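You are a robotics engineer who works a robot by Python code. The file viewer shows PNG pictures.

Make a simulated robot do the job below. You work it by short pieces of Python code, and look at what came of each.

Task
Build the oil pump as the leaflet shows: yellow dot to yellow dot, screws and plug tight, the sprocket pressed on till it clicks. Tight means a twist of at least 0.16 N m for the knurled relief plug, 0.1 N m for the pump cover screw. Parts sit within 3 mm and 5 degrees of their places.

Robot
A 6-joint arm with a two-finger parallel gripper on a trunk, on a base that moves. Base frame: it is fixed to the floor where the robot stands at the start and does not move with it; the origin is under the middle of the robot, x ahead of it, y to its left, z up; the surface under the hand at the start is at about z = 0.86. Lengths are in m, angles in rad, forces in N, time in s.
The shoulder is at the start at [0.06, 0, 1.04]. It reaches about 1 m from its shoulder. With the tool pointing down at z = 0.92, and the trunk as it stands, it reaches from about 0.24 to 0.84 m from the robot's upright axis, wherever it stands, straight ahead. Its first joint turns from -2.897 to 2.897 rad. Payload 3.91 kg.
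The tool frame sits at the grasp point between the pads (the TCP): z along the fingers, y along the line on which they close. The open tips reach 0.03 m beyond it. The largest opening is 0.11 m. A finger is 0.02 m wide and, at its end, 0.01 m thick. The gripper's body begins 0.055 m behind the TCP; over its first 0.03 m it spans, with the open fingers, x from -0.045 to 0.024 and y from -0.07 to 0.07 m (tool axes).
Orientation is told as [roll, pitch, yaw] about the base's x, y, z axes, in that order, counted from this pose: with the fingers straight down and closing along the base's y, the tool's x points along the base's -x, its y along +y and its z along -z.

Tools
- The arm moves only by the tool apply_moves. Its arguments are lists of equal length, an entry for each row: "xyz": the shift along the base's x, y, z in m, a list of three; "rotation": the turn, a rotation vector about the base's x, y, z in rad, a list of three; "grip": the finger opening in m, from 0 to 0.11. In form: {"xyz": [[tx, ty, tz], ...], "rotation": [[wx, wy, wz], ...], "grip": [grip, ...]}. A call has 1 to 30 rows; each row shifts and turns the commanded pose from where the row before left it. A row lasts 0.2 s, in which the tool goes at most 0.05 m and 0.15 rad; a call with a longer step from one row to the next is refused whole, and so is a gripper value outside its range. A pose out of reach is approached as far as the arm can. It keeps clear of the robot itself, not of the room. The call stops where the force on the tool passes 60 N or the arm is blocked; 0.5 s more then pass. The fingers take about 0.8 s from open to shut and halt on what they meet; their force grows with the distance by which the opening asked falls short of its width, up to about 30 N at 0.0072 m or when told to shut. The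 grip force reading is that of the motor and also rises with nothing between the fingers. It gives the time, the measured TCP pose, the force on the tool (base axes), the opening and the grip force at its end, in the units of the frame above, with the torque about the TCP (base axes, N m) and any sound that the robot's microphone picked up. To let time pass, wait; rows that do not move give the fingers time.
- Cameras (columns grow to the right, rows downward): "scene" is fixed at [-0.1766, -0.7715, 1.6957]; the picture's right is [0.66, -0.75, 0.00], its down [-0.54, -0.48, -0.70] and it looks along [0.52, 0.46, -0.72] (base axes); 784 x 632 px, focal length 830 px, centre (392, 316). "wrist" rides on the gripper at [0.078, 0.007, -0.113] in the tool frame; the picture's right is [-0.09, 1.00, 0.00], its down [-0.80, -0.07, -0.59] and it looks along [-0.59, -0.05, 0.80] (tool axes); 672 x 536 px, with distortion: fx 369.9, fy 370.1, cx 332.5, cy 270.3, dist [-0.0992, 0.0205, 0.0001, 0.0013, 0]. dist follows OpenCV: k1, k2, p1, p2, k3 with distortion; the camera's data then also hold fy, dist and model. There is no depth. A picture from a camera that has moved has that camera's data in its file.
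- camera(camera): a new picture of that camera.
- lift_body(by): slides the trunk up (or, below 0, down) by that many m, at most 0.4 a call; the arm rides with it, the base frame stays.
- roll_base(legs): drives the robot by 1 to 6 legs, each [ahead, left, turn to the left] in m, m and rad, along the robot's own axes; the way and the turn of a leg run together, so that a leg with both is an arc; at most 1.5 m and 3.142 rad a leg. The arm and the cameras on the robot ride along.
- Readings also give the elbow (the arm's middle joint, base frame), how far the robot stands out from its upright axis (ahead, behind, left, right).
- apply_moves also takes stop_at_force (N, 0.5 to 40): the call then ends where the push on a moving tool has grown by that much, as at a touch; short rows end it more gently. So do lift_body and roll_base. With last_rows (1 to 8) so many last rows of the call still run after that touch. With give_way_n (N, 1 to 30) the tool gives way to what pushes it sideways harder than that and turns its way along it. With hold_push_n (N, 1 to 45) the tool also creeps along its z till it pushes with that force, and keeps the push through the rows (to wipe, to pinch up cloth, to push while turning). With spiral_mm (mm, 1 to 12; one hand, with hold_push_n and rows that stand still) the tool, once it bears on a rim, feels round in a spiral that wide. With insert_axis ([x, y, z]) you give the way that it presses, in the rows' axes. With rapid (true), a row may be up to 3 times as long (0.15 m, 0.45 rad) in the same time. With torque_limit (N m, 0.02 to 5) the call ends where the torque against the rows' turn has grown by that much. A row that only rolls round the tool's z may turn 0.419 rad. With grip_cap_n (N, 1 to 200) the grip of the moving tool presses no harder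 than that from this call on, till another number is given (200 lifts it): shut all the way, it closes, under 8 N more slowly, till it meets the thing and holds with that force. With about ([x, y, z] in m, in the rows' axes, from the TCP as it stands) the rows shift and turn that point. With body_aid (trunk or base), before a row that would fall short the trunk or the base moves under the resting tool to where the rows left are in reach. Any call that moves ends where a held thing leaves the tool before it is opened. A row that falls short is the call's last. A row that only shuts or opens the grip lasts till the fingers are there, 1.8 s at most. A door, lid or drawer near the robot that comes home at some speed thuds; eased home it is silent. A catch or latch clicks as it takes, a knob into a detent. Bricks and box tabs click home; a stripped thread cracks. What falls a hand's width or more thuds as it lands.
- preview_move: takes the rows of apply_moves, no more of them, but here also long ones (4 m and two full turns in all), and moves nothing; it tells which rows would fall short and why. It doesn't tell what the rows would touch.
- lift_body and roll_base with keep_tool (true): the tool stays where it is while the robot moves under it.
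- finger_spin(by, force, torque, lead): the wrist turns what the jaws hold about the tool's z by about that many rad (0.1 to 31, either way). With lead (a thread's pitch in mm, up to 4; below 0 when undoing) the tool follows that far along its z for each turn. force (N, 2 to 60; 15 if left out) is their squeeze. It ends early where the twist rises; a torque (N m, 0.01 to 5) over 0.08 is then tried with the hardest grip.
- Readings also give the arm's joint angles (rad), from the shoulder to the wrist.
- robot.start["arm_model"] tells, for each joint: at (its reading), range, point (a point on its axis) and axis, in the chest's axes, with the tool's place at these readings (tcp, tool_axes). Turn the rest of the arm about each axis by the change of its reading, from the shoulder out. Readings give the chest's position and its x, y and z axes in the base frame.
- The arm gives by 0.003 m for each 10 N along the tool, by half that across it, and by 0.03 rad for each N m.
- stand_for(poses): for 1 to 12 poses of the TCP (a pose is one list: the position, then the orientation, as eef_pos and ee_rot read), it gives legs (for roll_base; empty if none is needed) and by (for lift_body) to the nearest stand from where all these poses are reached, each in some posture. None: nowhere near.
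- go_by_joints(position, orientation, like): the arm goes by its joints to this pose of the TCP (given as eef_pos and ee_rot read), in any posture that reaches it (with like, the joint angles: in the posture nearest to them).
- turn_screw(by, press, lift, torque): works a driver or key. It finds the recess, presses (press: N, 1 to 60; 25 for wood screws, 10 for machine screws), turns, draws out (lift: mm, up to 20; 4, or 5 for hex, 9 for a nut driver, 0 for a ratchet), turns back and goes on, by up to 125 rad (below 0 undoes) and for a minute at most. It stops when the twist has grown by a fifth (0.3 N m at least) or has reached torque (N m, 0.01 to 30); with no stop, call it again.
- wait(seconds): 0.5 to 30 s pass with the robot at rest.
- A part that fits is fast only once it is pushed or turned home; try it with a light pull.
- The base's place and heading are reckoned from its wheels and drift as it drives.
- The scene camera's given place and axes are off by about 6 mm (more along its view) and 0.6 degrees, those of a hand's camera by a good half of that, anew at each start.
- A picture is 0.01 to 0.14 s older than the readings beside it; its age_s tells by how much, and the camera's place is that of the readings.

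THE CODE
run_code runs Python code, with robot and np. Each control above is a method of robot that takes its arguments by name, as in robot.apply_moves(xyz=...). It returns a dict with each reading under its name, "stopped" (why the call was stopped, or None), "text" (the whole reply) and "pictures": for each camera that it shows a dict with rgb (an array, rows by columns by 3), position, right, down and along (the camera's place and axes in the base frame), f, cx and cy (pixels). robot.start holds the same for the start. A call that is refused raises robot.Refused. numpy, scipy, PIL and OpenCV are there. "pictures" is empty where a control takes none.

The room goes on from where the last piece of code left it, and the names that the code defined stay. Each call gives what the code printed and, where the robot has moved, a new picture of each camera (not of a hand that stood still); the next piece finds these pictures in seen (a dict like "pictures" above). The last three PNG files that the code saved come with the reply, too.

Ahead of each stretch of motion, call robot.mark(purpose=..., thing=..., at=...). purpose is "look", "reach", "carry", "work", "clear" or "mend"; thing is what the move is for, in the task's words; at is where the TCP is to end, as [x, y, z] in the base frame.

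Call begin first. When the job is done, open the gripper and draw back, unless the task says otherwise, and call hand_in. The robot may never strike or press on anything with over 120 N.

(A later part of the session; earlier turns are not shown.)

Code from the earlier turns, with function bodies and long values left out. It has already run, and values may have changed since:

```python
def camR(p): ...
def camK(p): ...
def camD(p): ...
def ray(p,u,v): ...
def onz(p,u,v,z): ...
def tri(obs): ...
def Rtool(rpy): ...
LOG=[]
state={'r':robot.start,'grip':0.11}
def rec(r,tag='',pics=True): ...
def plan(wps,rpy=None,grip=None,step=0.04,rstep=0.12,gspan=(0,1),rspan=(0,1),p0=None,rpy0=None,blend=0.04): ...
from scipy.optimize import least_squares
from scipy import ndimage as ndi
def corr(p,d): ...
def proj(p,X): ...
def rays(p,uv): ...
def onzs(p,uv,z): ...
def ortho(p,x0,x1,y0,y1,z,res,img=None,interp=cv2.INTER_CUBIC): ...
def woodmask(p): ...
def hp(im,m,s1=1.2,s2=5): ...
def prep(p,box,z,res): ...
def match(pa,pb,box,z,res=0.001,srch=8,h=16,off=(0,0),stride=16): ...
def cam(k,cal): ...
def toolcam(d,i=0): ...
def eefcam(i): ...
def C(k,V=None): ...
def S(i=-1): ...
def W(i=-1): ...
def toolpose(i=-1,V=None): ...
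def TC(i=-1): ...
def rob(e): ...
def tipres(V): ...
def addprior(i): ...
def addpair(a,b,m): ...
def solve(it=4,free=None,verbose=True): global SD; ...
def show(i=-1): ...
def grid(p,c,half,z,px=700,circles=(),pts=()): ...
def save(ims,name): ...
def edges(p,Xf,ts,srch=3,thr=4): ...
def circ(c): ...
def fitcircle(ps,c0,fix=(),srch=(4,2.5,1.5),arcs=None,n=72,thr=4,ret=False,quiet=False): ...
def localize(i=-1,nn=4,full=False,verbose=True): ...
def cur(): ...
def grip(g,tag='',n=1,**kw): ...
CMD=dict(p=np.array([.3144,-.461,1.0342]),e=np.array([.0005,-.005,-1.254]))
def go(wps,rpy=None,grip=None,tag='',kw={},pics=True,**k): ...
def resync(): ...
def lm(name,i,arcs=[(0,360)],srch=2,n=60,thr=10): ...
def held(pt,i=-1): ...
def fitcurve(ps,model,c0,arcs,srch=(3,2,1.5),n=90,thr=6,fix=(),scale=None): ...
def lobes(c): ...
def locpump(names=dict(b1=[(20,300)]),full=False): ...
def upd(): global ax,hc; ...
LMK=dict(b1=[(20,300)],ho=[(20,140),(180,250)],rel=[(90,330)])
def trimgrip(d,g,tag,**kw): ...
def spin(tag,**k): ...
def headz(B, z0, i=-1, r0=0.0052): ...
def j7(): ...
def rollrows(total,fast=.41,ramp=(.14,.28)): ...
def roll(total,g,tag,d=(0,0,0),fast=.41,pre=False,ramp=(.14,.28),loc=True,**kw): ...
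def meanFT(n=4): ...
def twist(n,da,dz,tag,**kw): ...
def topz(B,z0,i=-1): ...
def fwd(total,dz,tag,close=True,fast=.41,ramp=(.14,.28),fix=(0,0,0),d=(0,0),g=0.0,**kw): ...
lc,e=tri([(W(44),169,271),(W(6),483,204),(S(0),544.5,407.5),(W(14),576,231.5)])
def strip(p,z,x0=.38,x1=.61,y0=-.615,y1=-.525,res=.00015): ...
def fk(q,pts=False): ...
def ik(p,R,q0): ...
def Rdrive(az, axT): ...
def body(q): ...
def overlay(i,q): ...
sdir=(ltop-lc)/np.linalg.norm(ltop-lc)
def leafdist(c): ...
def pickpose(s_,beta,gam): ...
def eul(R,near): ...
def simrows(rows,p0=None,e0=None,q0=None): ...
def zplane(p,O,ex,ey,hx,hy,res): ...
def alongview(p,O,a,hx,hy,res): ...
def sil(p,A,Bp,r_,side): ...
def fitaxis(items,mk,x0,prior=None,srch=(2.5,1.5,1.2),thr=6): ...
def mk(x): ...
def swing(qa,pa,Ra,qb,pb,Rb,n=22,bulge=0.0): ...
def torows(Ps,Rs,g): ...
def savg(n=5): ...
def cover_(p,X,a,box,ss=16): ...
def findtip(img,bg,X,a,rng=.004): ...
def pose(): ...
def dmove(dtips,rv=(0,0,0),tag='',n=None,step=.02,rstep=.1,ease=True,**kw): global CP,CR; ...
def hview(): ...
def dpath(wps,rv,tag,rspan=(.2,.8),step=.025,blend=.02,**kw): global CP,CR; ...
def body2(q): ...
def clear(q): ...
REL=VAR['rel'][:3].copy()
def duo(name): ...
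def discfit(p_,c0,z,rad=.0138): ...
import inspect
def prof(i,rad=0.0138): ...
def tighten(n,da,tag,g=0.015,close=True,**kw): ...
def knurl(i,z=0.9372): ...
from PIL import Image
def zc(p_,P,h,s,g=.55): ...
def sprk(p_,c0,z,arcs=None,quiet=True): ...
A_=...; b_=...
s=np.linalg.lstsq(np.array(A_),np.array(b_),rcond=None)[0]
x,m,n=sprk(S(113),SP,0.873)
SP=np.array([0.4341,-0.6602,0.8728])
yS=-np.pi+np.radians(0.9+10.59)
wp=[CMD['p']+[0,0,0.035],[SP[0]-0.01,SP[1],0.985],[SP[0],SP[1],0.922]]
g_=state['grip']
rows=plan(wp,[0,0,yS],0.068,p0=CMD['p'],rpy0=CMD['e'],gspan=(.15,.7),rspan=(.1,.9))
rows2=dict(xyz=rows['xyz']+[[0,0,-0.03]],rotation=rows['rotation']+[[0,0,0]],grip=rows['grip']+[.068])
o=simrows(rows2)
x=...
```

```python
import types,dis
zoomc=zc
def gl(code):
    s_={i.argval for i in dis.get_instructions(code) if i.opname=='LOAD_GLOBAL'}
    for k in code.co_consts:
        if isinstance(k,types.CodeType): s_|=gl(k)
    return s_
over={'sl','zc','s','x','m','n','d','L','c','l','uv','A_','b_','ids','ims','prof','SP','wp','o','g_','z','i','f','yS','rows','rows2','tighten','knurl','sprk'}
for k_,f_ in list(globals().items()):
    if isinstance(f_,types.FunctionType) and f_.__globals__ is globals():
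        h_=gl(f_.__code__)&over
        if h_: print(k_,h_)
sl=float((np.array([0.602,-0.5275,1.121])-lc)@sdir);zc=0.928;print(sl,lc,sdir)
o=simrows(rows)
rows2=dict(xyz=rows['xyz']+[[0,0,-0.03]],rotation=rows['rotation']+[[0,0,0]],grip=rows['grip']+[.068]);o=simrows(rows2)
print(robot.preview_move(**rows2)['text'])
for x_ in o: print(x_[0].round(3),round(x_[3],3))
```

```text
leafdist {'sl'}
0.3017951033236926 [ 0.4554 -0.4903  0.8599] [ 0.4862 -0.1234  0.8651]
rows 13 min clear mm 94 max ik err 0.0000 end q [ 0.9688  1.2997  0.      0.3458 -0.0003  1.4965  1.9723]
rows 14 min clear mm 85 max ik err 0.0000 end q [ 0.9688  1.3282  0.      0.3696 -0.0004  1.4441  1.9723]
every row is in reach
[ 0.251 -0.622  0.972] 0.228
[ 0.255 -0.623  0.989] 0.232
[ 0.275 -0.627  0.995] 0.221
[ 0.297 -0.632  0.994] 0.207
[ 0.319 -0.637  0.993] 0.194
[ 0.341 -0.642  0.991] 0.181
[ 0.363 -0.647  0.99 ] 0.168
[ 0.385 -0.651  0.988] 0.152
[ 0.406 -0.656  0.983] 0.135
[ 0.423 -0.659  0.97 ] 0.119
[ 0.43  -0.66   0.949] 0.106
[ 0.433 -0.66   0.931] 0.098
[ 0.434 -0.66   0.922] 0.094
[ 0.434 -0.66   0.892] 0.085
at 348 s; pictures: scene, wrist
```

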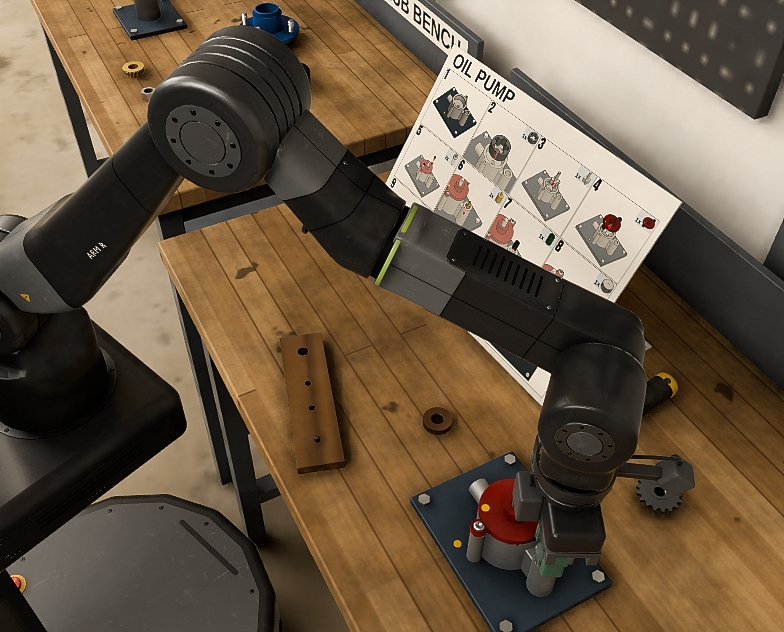

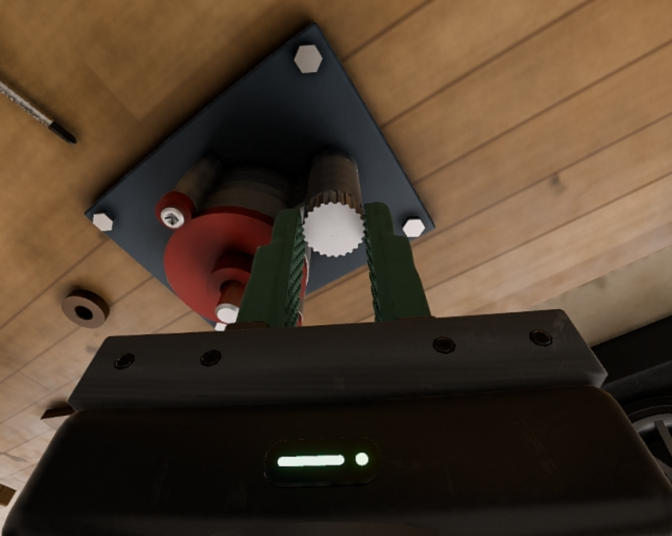

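```python
robot.mark(purpose='clear',thing='knurled relief plug',at=[float(v) for v in CMD['p']])
grip(0.04,'plug released');LOG[-1]['nomatch']=True
robot.mark(purpose='reach',thing='sprocket',at=[float(SP[0]),float(SP[1]),0.894])
r=go(wp,[0,0,yS],0.068,'above sprocket',gspan=(.15,.7),rspan=(.1,.9))
localize(len(LOG)-2,verbose=False);print(knurl(len(LOG)-2))
localize()
x_,m_,n_=sprk(W(),SP,SP[2]);print(x_,m_,n_);print(r['joint angles'],r['chest position'])
```

```text
[116] plug released t=349.4 pos=[0.2497, -0.6213, 0.9619] rot=[-0.003, -0.001, 2.282] F=[0.4, -0.2, 0.0] T=[0.04, 0.02, 0.0] gap=0.0399 gf=0.1 stopped=None
   extra {'mean force': [0.09, -0.39, 0.84], "joints allow a turn about the tool's z of": [0.175, -5.76]}
[117] above sprocket t=352.5 pos=[0.4348, -0.6586, 0.9209] rot=[-0.002, 0.004, -2.937] F=[0.5, 0.8, -0.3] T=[0.0, -0.01, -0.01] gap=0.0679 gf=0.1 stopped=None
   extra {"joints allow a turn about the tool's z of": [1.047, -4.887]}
view 116 tool [ 0.2506 -0.6216  0.9621] [-0.0022 -0.0012  2.2832] minus reading [1.1529 0.0119 0.1263]
disc [ 250.9635 -622.0143  937.2      13.6944] 360
(np.int64(24), np.float64(-0.05586160841948153), np.float64(0.2617993877991494), np.float64(16281.953218822286))
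matches {'s': (20, 0.12), 65: (11, 0.45), 82: (6, 0.48), 66: (6, 0.55), 67: (6, 0.55)}
view 117 tool [ 0.4351 -0.6583  0.9207] [-0.0008  0.0034 -2.936 ] minus reading [ 0.2985  0.1557 -0.0932]
[ 0.4341 -0.6602  0.0233  1.5863] 0.3979380399452056 680
[0.967, 1.285, 0.0, 0.377, 0.003, 1.478, 1.969] [0.0017, -0.002, 1.0407]
at 353 s; pictures: scene, wrist
```

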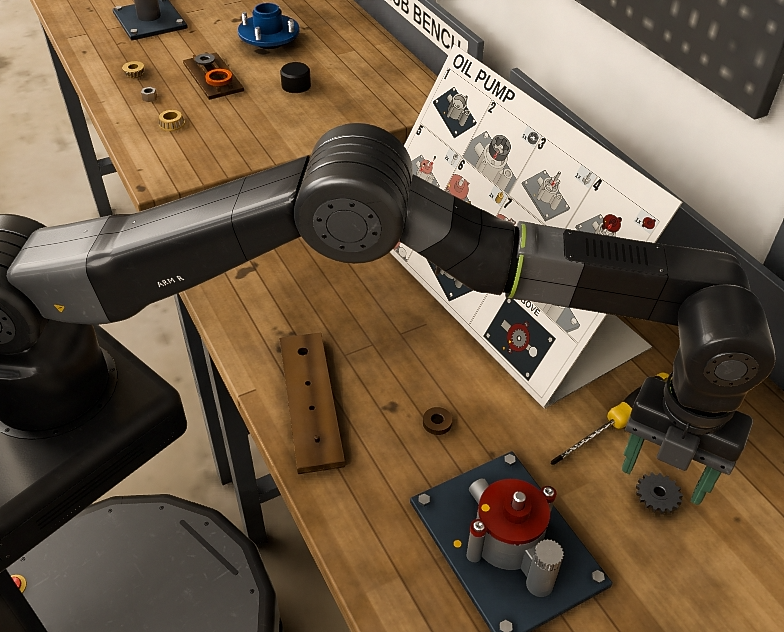

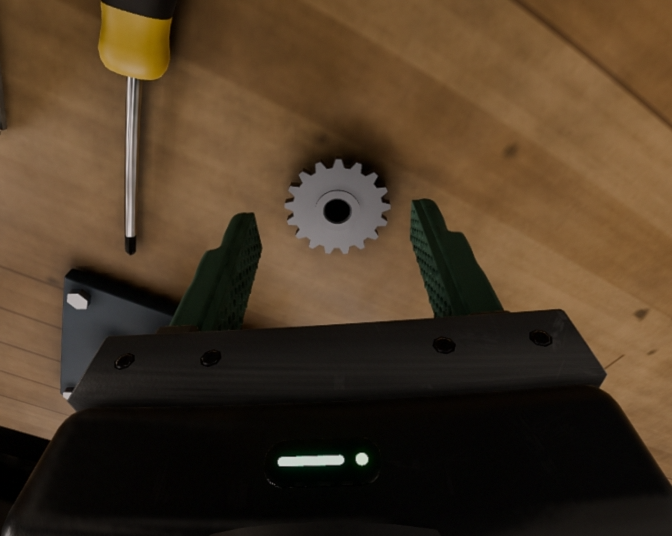

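```python
r=go([[SP[0]-0.0007,SP[1]-0.0014,0.8948]],[0,-0.002,yS],0.064,'at sprocket',step=0.015)
localize()
x_,m_,n_=sprk(W(),SP,SP[2],arcs=[(-50,70),(130,250)]);print(x_,m_,n_);print(r['joint angles'],r['chest position'])
```

```text
[118] at sprocket t=353.5 pos=[0.434, -0.661, 0.8935] rot=[-0.004, 0.004, -2.937] F=[-0.4, 0.4, -0.5] T=[0.01, -0.01, 0.0] gap=0.064 gf=0.0 stopped=None
   extra {"joints allow a turn about the tool's z of": [1.047, -4.887]}
matches {'s': (19, 0.18), 117: (27, 0.31), 82: (5, 0.47), 66: (6, 0.63), 67: (6, 0.61)}
view 118 tool [ 0.4338 -0.6603  0.8936] [-0.0039  0.0032 -2.9366] minus reading [-0.6311  0.1545 -0.3387]
[ 0.4338 -0.6602  0.0233  1.5869] 0.42192881185731423 454
[0.97, 1.316, 0.0, 0.386, 0.003, 1.438, 1.967] [0.0018, -0.0021, 1.0407]
at 354 s; pictures: scene, wrist
```

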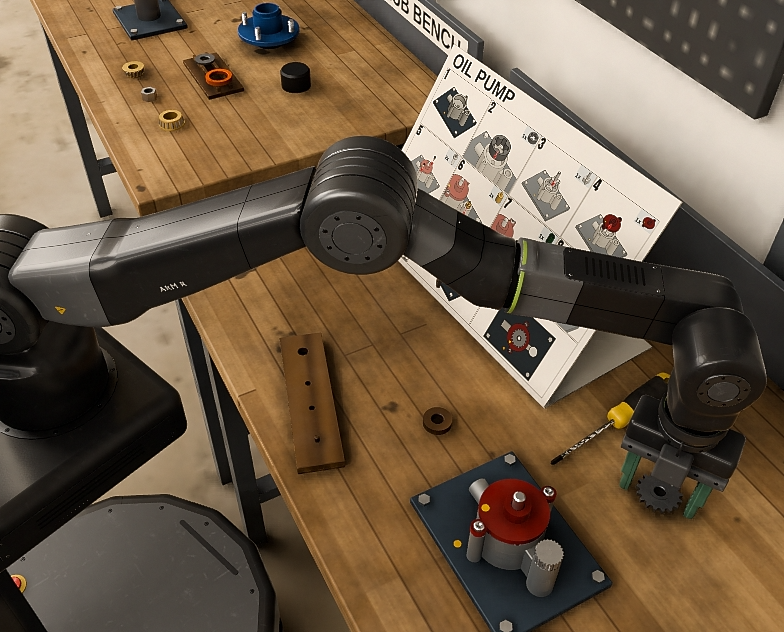

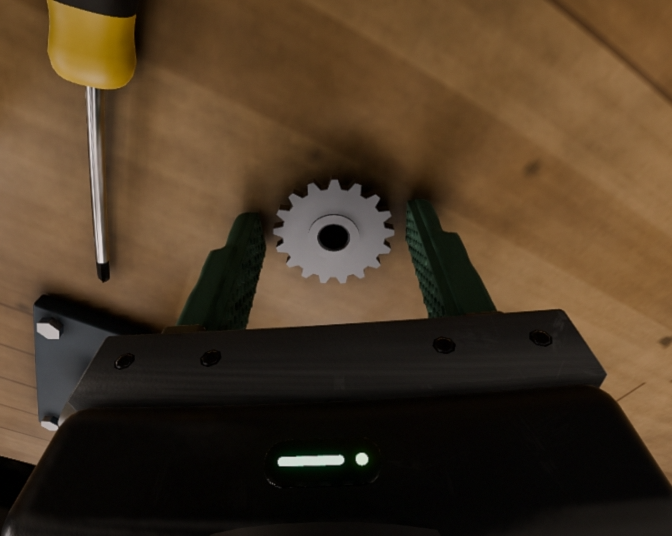

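```python
r=grip(0.0,'sprocket gripped');LOG[-1]['nomatch']=True
localize()
x_,m_,n_=sprk(W(),SP,SP[2],arcs=[(-45,65),(135,245)]);print(x_,m_,n_)
p_,R_=toolpose();spT=R_.T@(np.r_[x_[:2],SP[2]]-p_);print('sprocket disc top in tool mm',spT*1000,'axis',R_.T@[0,0,-1])
print(LMK.keys() if hasattr(LMK,'keys') else LMK)
save([zoomc(W(),SP,85,4),zoomc(S(len(LOG)-1),SP,34,10)],'a.png')
```

```text
[119] sprocket gripped t=354.8 pos=[0.4344, -0.6612, 0.8933] rot=[-0.008, 0.0, -2.938] F=[-0.6, 0.5, 0.6] T=[-0.01, -0.02, -0.01] gap=0.0507 gf=29.9 stopped=None
   extra {'mean force': [-0.13, 0.17, 0.32], "joints allow a turn about the tool's z of": [1.047, -4.887]}
matches {'s': (20, 0.14), 118: (25, 0.23), 117: (26, 0.21), 82: (5, 0.15), 66: (5, 0.41)}
view 119 tool [ 0.4341 -0.6605  0.8932] [-0.0074 -0.0005 -2.9363] minus reading [-0.5124  0.4566 -0.3588]
[ 0.4338 -0.6604  0.0233  1.5884] 0.4004683924903295 416
sprocket disc top in tool mm [-0.2891 -0.0612 20.3587] axis [0.0005 0.0074 1.    ]
dict_keys(['b1', 'ho', 'rel'])
at 355 s; pictures: scene, wrist, a.png
```

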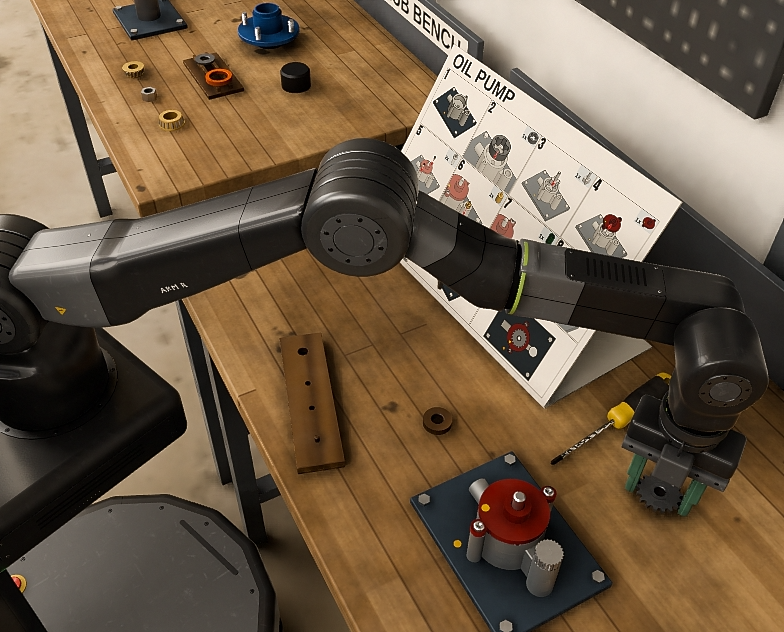

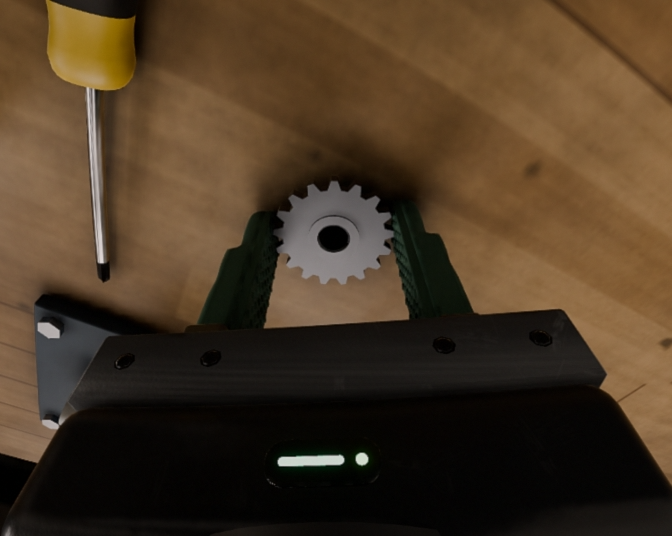

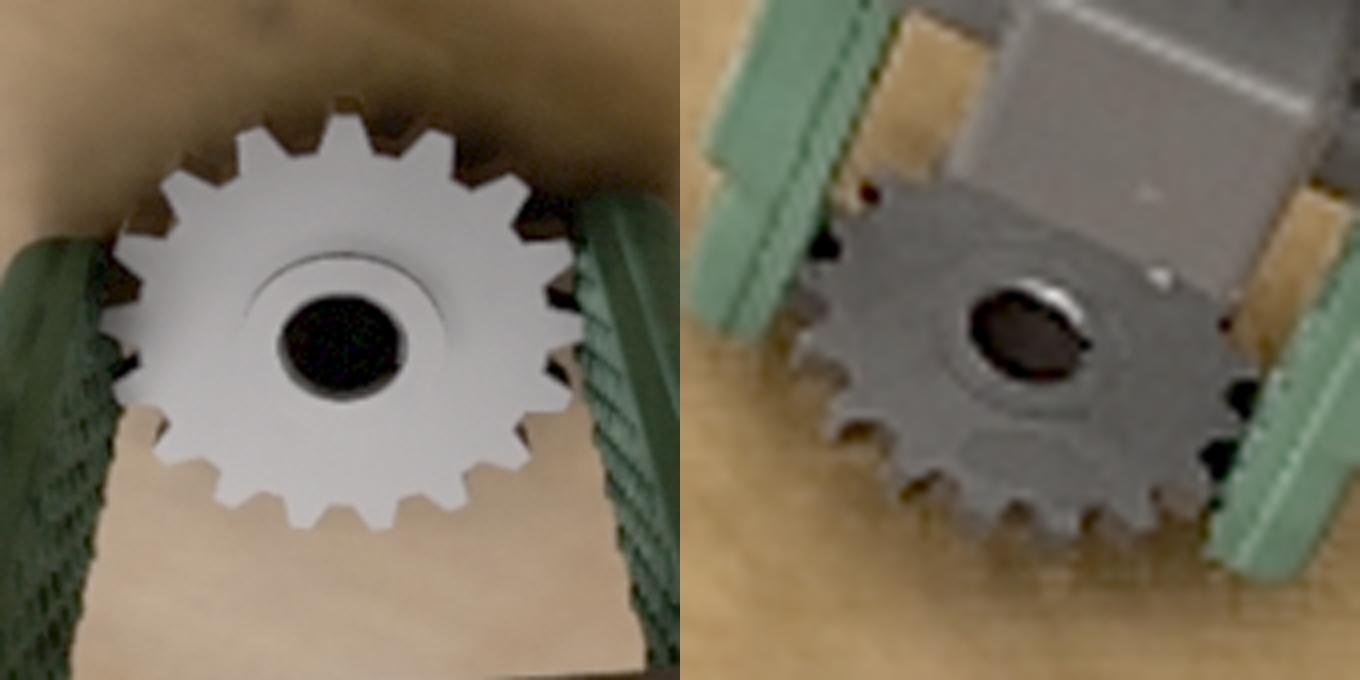

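```python
fitcircle([S(117),S(118),S(119)],[0.2711,-0.569,.9595,.0046],fix=[2,3],srch=(1.5,1))
SH=np.array([0.2711,-0.5689,0.9595])
robot.mark(purpose='carry',thing='sprocket',at=[float(SH[0]),float(SH[1]),0.993])
p0_=CMD['p'].copy()
wp=[[p0_[0]-0.004,p0_[1]+0.002,0.96],[0.36,-0.619,1.02],[SH[0]+0.004,SH[1]-0.002,1.022],[SH[0],SH[1],1.004]]
simrows(plan(wp,[0,0,yS],0.0,p0=CMD['p'],rpy0=CMD['e'],step=0.028))
r=go(wp,[0,0,yS],0.0,'sprocket over shaft',step=0.028);LOG[-1]['nomatch']=True
localize()
def spnow():
    p_,R_=toolpose();c_=held(spT);x_,m_,n_=sprk(W(),c_,c_[2],arcs=[(-45,65),(135,245)])
    t_=R_.T@(np.r_[x_[:2],c_[2]]-p_);print('disc in tool',t_*1000,'r',x_[2],'res',m_,'bottom centre',held(t_+[0,0,.0136]),'minus shaft top mm',1000*(held(t_+[0,0,.0136])-SH))
spnow();discfit(W(),REL,0.9372)
save([zoomc(W(),held(spT),113,3),zoomc(S(len(LOG)-1),SH,48,7)],'a.png')
```

```text
circle mm [ 271.22 -569.07  959.5     4.6 ] med res px 0.14 n 171
rows 12 min clear mm 90 max ik err 0.0000 end q [ 1.1071  0.8143  0.      1.0829 -0.0004  1.2447  1.834 ]
[120] sprocket over shaft t=357.6 pos=[0.2707, -0.5698, 1.0023] rot=[-0.008, 0.002, -2.938] F=[-0.2, -0.6, -0.8] T=[-0.04, 0.01, 0.02] gap=0.0507 gf=30.0 stopped=None
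   extra {"joints allow a turn about the tool's z of": [1.047, -4.712]}
matches {'s': (28, 0.09), 22: (9, 0.24), 21: (9, 0.17), 14: (27, 0.12), 15: (27, 0.12)}
view 120 tool [ 0.271  -0.57    1.0033] [-0.0073 -0.     -2.9371] minus reading [-0.3015  0.3032  0.4547]
disc in tool [-0.3224 -0.0368 20.3585] r 0.023224263725101706 res 0.4285930564310123 bottom centre [ 0.2706 -0.5698  0.9693] minus shaft top mm [-0.5212 -0.8984  9.8062]
disc [ 251.3559 -621.8649  937.2      13.5794] 220
Traceback (most recent call last):
  File "code116", line 13, in <module>
    save([zoomc(W(),held(spT),113,3),zoomc(S(len(LOG)-1),SH,48,7)],'a.png')
    ~~~~^^^^^^^^^^^^^^^^^^^^^^^^^^^^^^^^^^^^^^^^^^^^^^^^^^^^^^^^^^^^^^^^^^^
  File "code8", line 73, in save
    def save(ims,name): Image.fromarray(np.hstack(ims)).save(name)
                                        ~~~~~~~~~^^^^^
ValueError: all the input array dimensions except for the concatenation axis must match exactly, but along dimension 0, the array at index 0 has size 678 and the array at index 1 has size 672
at 358 s; pictures: scene, wrist
```

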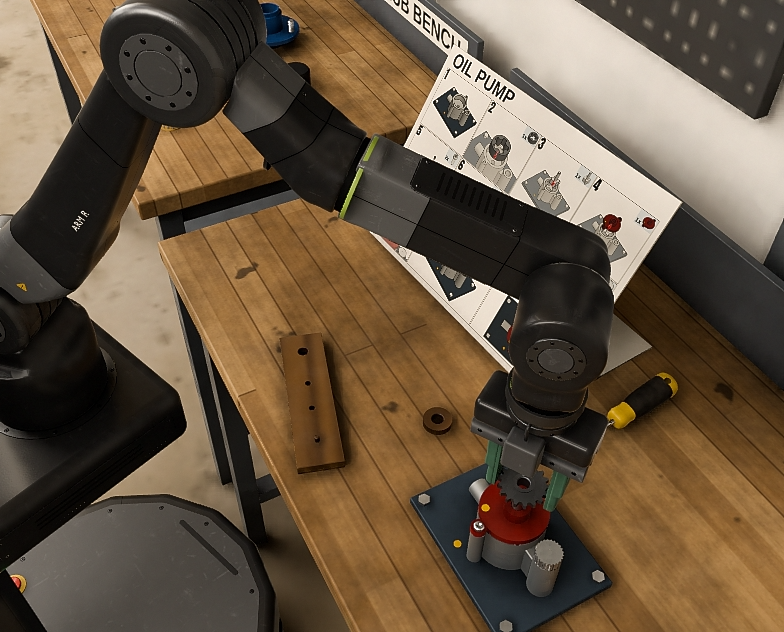

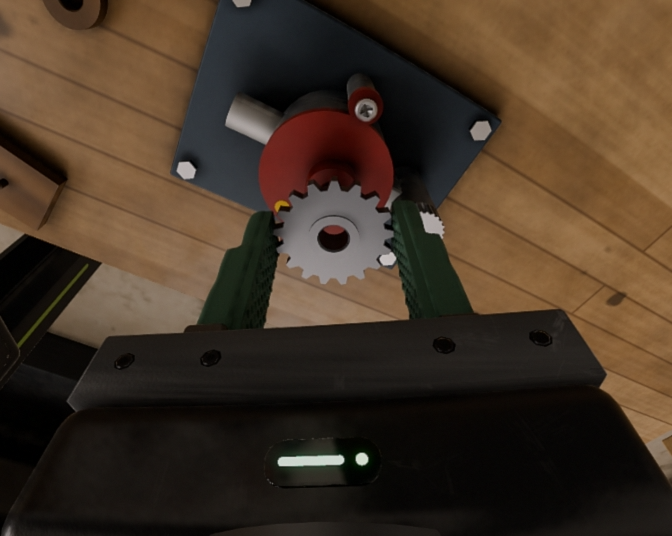

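```python
SH=np.array([0.2712,-0.5690,0.9595])
xy=CMD['p'][:2]+[0.0005,0.0007]
r=go([[xy[0],xy[1],0.999],[xy[0],xy[1],0.976]],None,0.0,'sprocket on shaft',kw=dict(stop_at_force=5),step=0.003,blend=0.002);LOG[-1]['nomatch']=True
localize();spnow()
save([zoomc(W(),held(spT),84,4),zoomc(S(len(LOG)-1),SH,48,7)],'a.png')
```

```text
[121] sprocket on shaft t=360.4 pos=[0.2715, -0.5679, 0.9769] rot=[-0.005, -0.003, -2.938] F=[-2.0, -2.1, -2.4] T=[-0.07, 0.09, 0.02] gap=0.0507 gf=30.4 stopped=stopped in row 11: the force on the tool changed by as much as was asked; the commanded pose now lies on the row's line, as far along as the tool got
   extra {"joints allow a turn about the tool's z of": [1.047, -4.712], 'heard': 'snap', 'stopped in row 11': "the force on the tool changed by as much as was asked; the commanded pose now lies on the row's line, as far along as the tool got"}
clock: 360.4
eef_pos: [0.2715, -0.5679, 0.9769]
ee_rot: [-0.005, -0.003, -2.938]
contact_force: [-2.0, -2.1, -2.4]
wrist_torque: [-0.07, 0.09, 0.02]
finger_gap: 0.0507
grip_force: 30.4
joint angles: [1.105, 0.838, 0.0, 1.115, -0.002, 1.192, 1.833]
elbow: [0.1872, -0.256, 1.366]
joints allow a turn about the tool's z of: [1.047, -4.712]
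trunk travel left (down, up): [-0.455, 0.085]
robot x, y, heading: [0.0021, -0.0015, -0.001]
stands out: [0.382, 0.28, 0.28, 0.629]
chest position: [0.0002, -0.0021, 1.0401]
chest axes: [[1.0, -0.0001, -0.0003], [0.0001, 1.0, 0.0023], [0.0003, -0.0023, 1.0]]
heard: snap
stopped in row 11: the force on the tool changed by as much as was asked; the commanded pose now lies on the row's line, as far along as the tool got
matches {'s': (21, 0.05), 15: (17, 0.05), 14: (19, 0.06), 23: (5, 0.26)}
view 121 tool [ 0.2715 -0.5679  0.9777] [-0.0046 -0.0027 -2.9371] minus reading [ 0.1356 -0.0645  0.4196]
disc in tool [-0.3106 -0.0558 20.3587] r 0.02338252690305332 res 0.3970351980776242 bottom centre [ 0.2711 -0.5677  0.9438] minus shaft top mm [ -0.0935   1.2584 -15.7411]
at 360 s; pictures: scene, wrist, a.png
```

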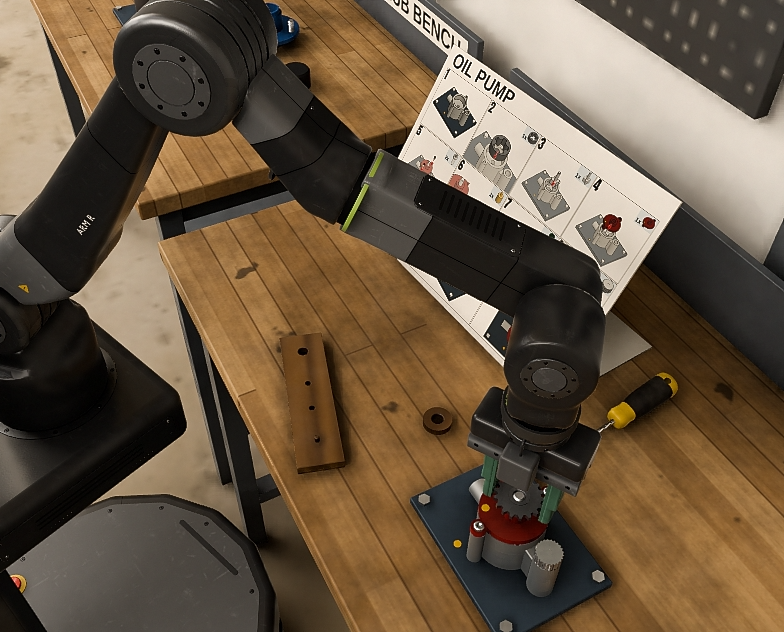

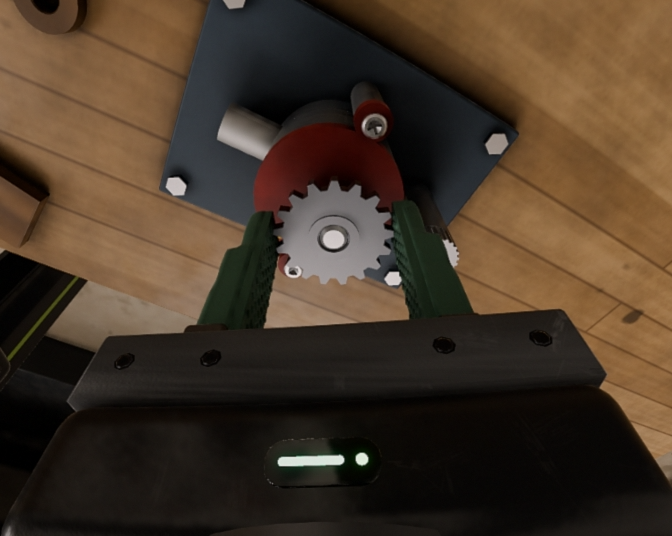

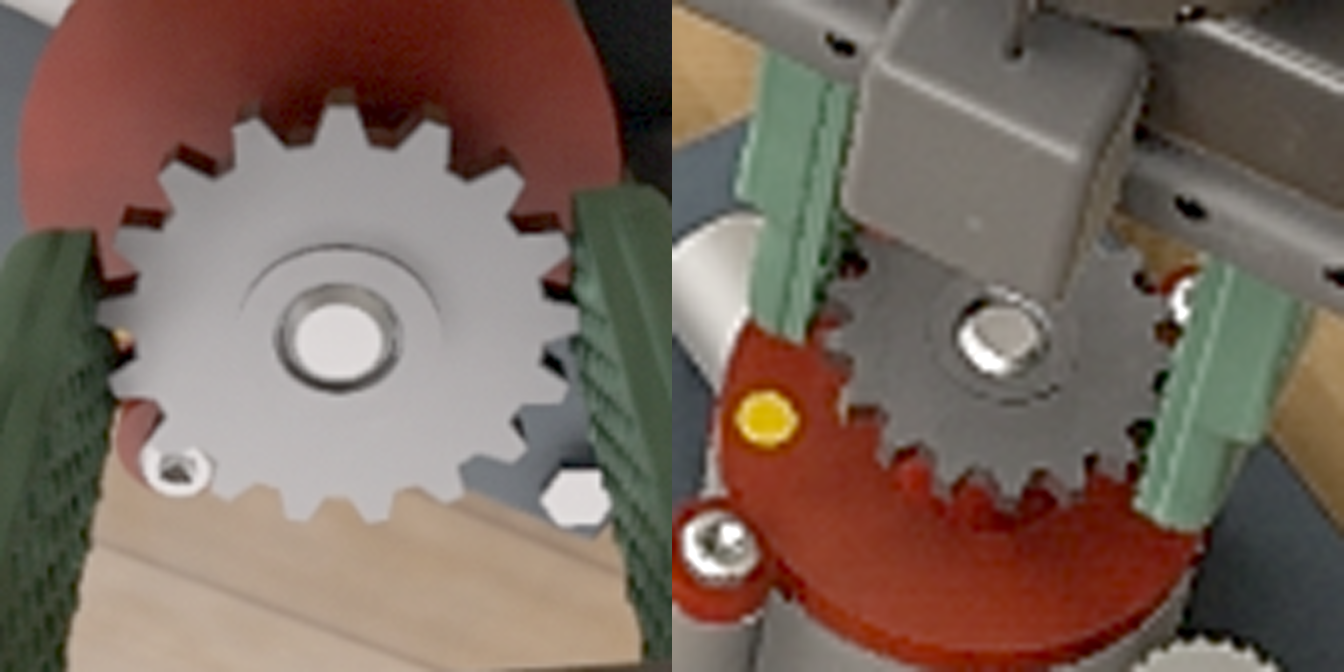

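```python
robot.mark(purpose='work',thing='sprocket',at=[float(CMD['p'][0]),float(CMD['p'][1]),float(CMD['p'][2]+0.001)])
d_=[-0.0003,-0.0003,0.0012]
r=robot.apply_moves(xyz=[d_,[0,0,0],[0,0,0],[0,0,0]],rotation=[[0,0,0]]*4,grip=[0.0]*4);rec(r,'sprocket pull');LOG[-1]['nomatch']=True;CMD['p']=CMD['p']+d_
localize();spnow()
for i in (121,122):
    print(sprk(S(i),np.r_[SH[:2],.9574],.9574,arcs=[(130,250)]))
save([zoomc(W(),held(spT),84,4),zoomc(S(len(LOG)-1),SH,48,7)],'a.png')
```

```text
[122] sprocket pull t=361.2 pos=[0.2713, -0.5682, 0.977] rot=[-0.009, 0.002, -2.937] F=[0.1, -0.6, -7.2] T=[0.03, -0.01, 0.04] gap=0.0507 gf=30.0 stopped=None
   extra {'mean force': [-0.36, -0.27, -6.13], "joints allow a turn about the tool's z of": [1.047, -4.712]}
matches {'s': (20, 0.11), 15: (13, 0.22), 14: (16, 0.21), 22: (8, 0.28)}
view 122 tool [ 0.2714 -0.5682  0.978 ] [-0.0077  0.0007 -2.9373] minus reading [ 0.8335  0.1248 -0.507 ]
disc in tool [-0.3264 -0.0516 20.3586] r 0.023266962747159614 res 0.4002798594907354 bottom centre [ 0.2711 -0.5679  0.9441] minus shaft top mm [ -0.1494   1.055  -15.4271]
(array([ 0.2718, -0.5675,  0.0235,  1.5832]), np.float64(0.3960252304874151), 227)
(array([ 0.2715, -0.5676,  0.0232,  1.5885]), np.float64(0.47073312513042087), 227)
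at 361 s; pictures: scene, wrist, a.png
```

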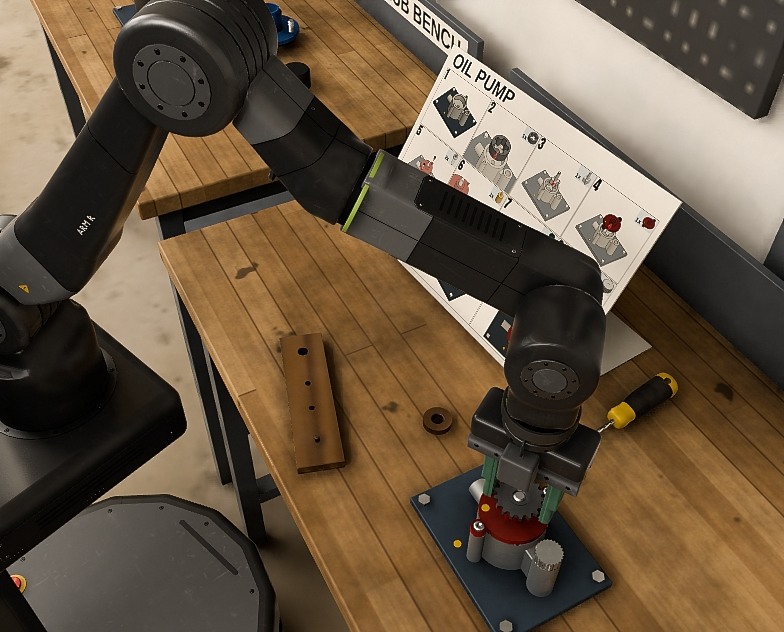

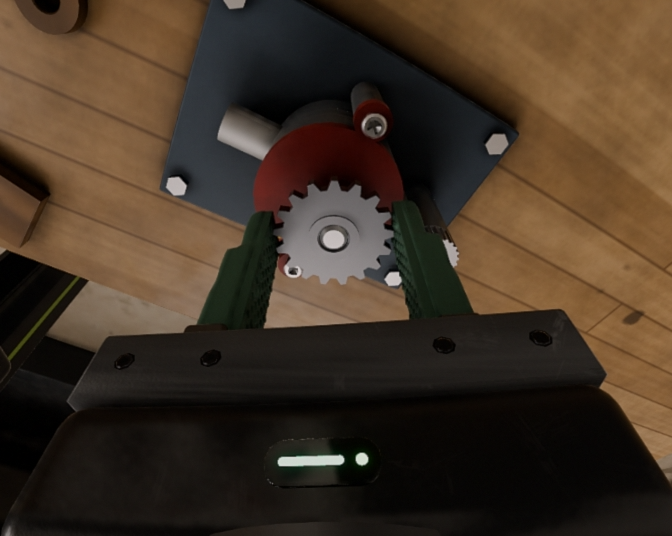

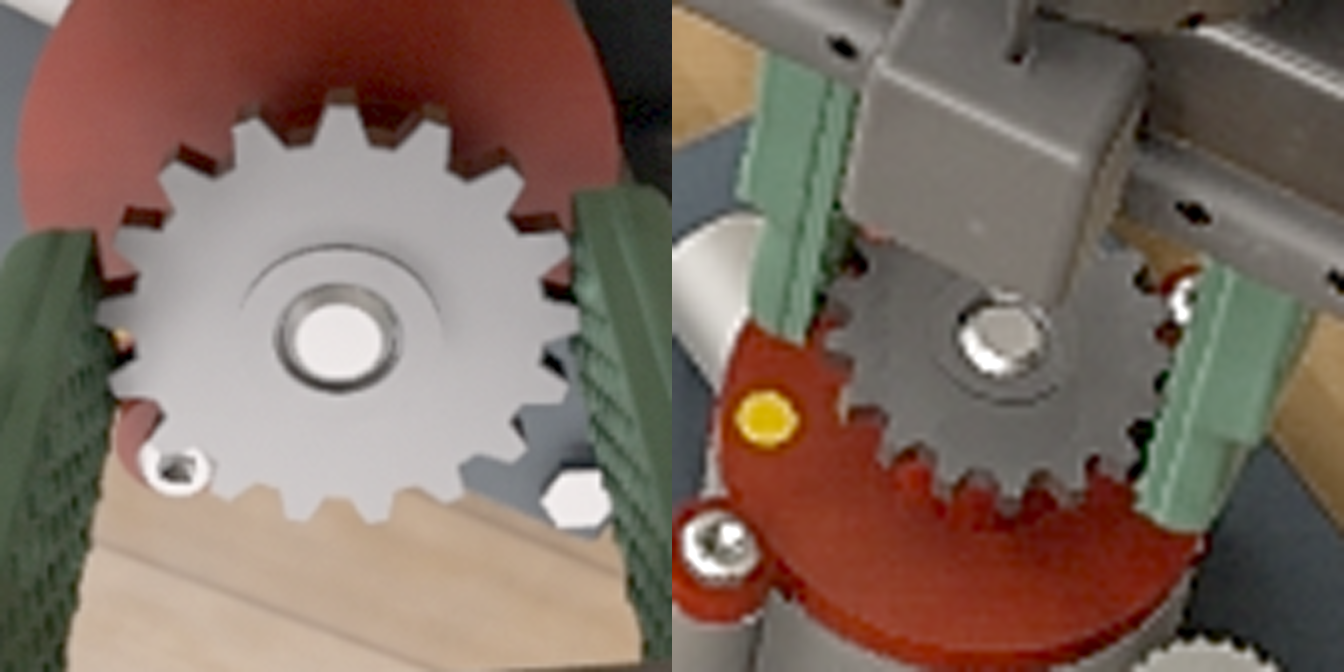

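```python
end=[float(CMD['p'][0]),float(CMD['p'][1]),1.09]
robot.mark(purpose='clear',thing='sprocket',at=end)
grip(0.066,'sprocket released');LOG[-1]['nomatch']=True
r=go([end],None,0.08,'hand clear',step=0.03)
localize(len(LOG)-2,verbose=False);localize()
P_=np.array([0.268,-0.577,0.935])
save([zoomc(W(),P_,84,4,.7),zoomc(S(len(LOG)-1),P_-[0,0,.012],84,4,.7)],'a.png')
save([zoomc(W(len(LOG)-2),P_,112,3,.7),zoomc(S(0),np.array(onz(S(0),520,338,0.9)),48,7,.8)],'b.png')
```

```text
[123] sprocket released t=362.4 pos=[0.2719, -0.5685, 0.9781] rot=[-0.009, 0.002, -2.937] F=[0.3, -0.2, 0.1] T=[0.03, -0.01, 0.01] gap=0.066 gf=0.1 stopped=None
   extra {'mean force': [0.31, 0.45, -0.93], "joints allow a turn about the tool's z of": [1.047, -4.712]}
[124] hand clear t=364.0 pos=[0.2711, -0.5672, 1.0917] rot=[-0.003, 0.006, -2.938] F=[0.3, 0.2, -0.5] T=[0.0, 0.0, 0.01] gap=0.079 gf=0.1 stopped=None
   extra {"joints allow a turn about the tool's z of": [1.047, -4.712]}
view 123 tool [ 0.2711 -0.5686  0.9783] [-0.008   0.0006 -2.9375] minus reading [-0.9784 -0.0385 -0.0695]
matches {'s': (41, 0.12), 21: (9, 0.09), 22: (8, 0.16), 14: (35, 0.1)}
view 124 tool [ 0.2703 -0.5669  1.0911] [-0.0025  0.0043 -2.9375] minus reading [-0.5157 -0.2086 -0.4454]
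at 364 s; pictures: scene, wrist, a.png, b.png
```

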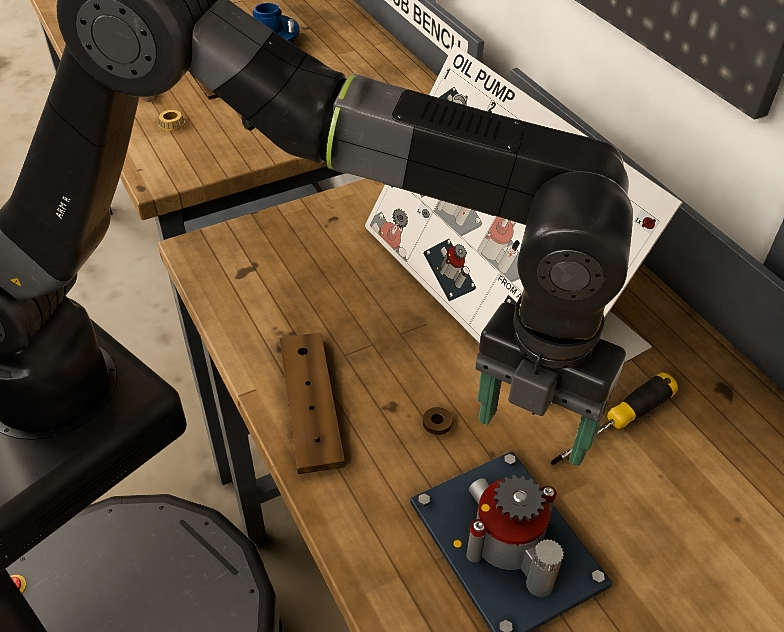

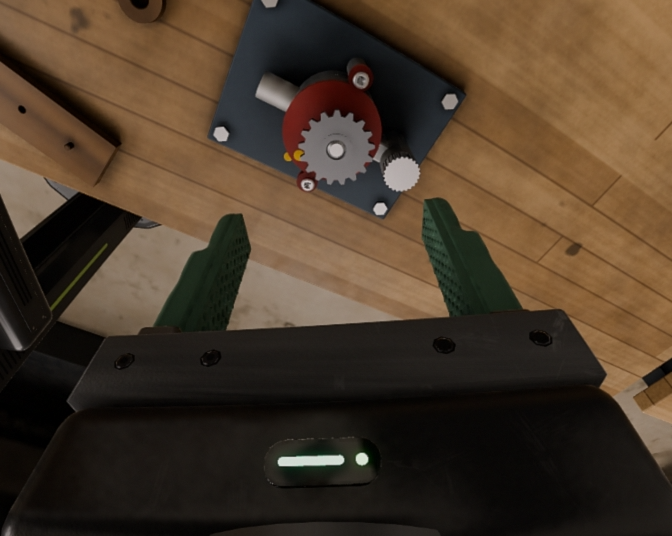

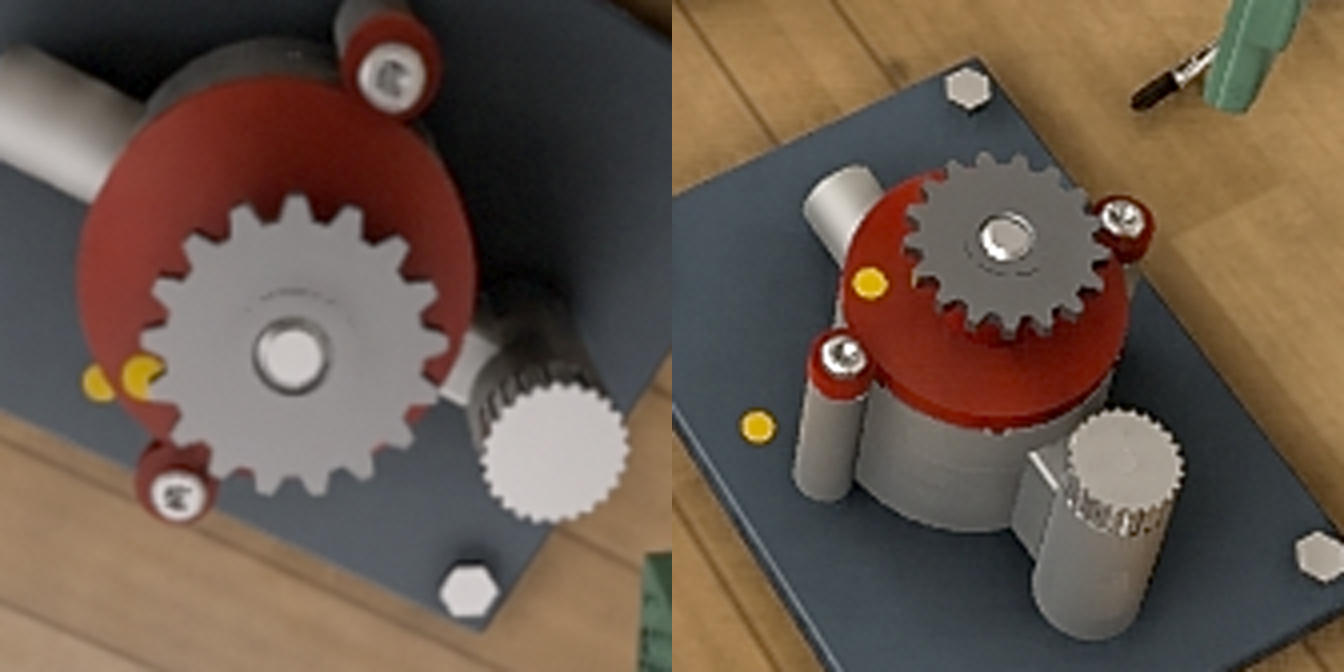

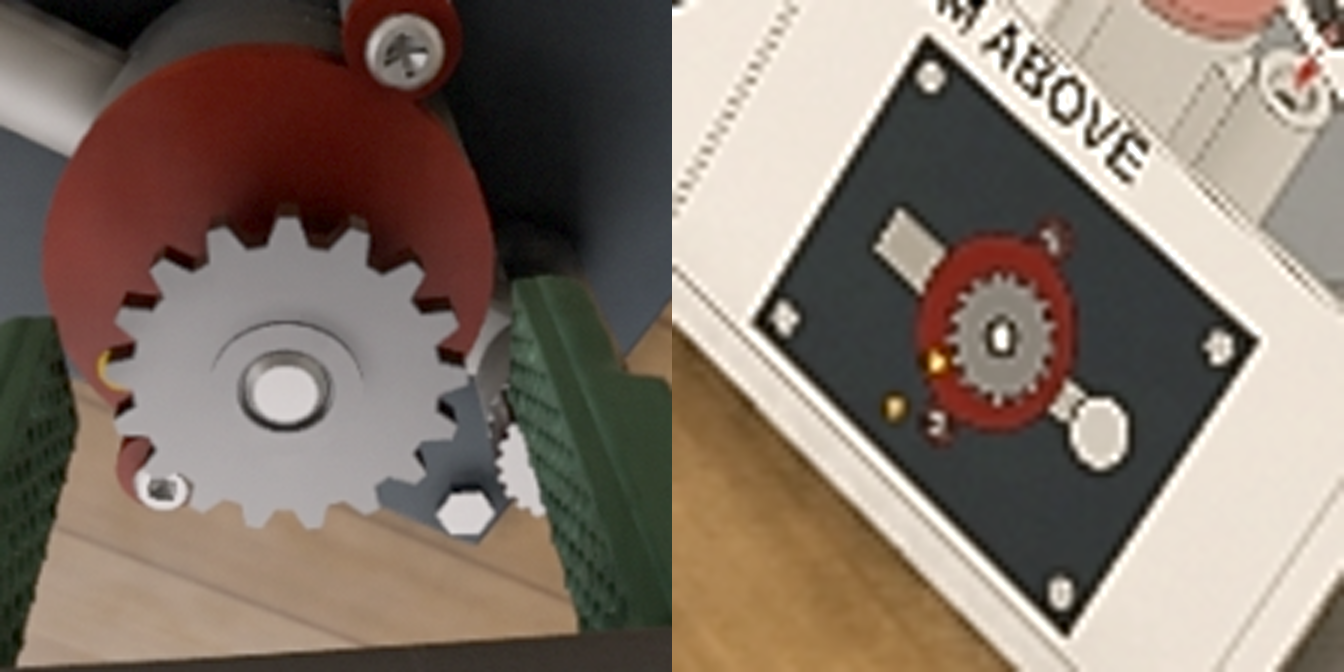

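```python
A_=[];b_=[]
for c_ in (W(123),W(124),S(124)):
    x_,m_,n_=sprk(c_,np.r_[SH[:2],.9574],.9574);d_=np.r_[x_[:2],.9574]-np.array(c_['position']);k_=d_[:2]/d_[2]
    A_+=[[1,0,-k_[0]],[0,1,-k_[1]]];b_+=list(x_[:2])
s_=np.linalg.lstsq(np.array(A_),np.array(b_),rcond=None)[0];print('sprocket disc top mm',1000*(s_+[0,0,.9574]))
fitcircle([W(123),W(124),S(124)],[*SH,.0046],srch=(2,1.5))
print('plug',knurl(124))
save([LOG[0]['s']['rgb'][230:632,200:720],LOG[-1]['s']['rgb'][230:632,200:720]],'a.png')
```

```text
sprocket disc top mm [ 271.2933 -568.1797  957.5667]
circle mm [ 270.86 -568.44  958.89    4.73] med res px 0.15 n 181
disc [ 251.1251 -621.7069  937.2      13.8011] 360
plug (np.int64(24), np.float64(-0.05530978874619649), np.float64(0.2617993877991494), np.float64(7227.39169781699))
at 364 s; pictures: a.png
```

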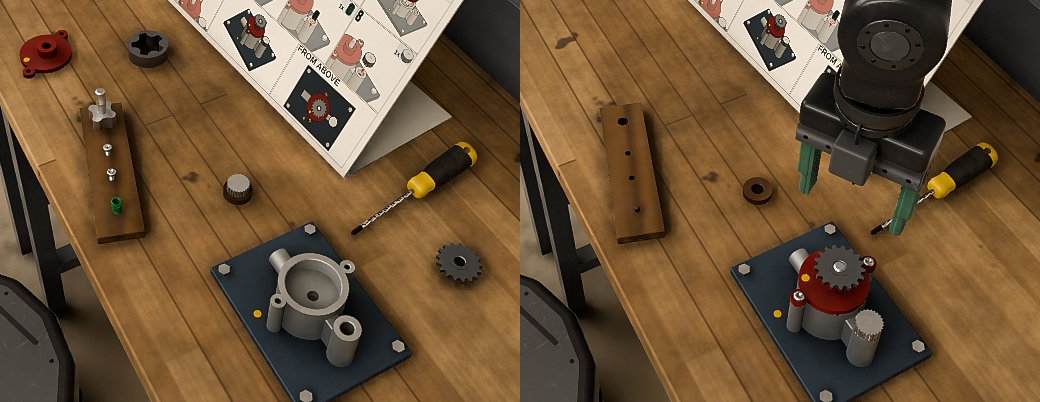

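Request:
hand_in()

```text
Handed in.
```

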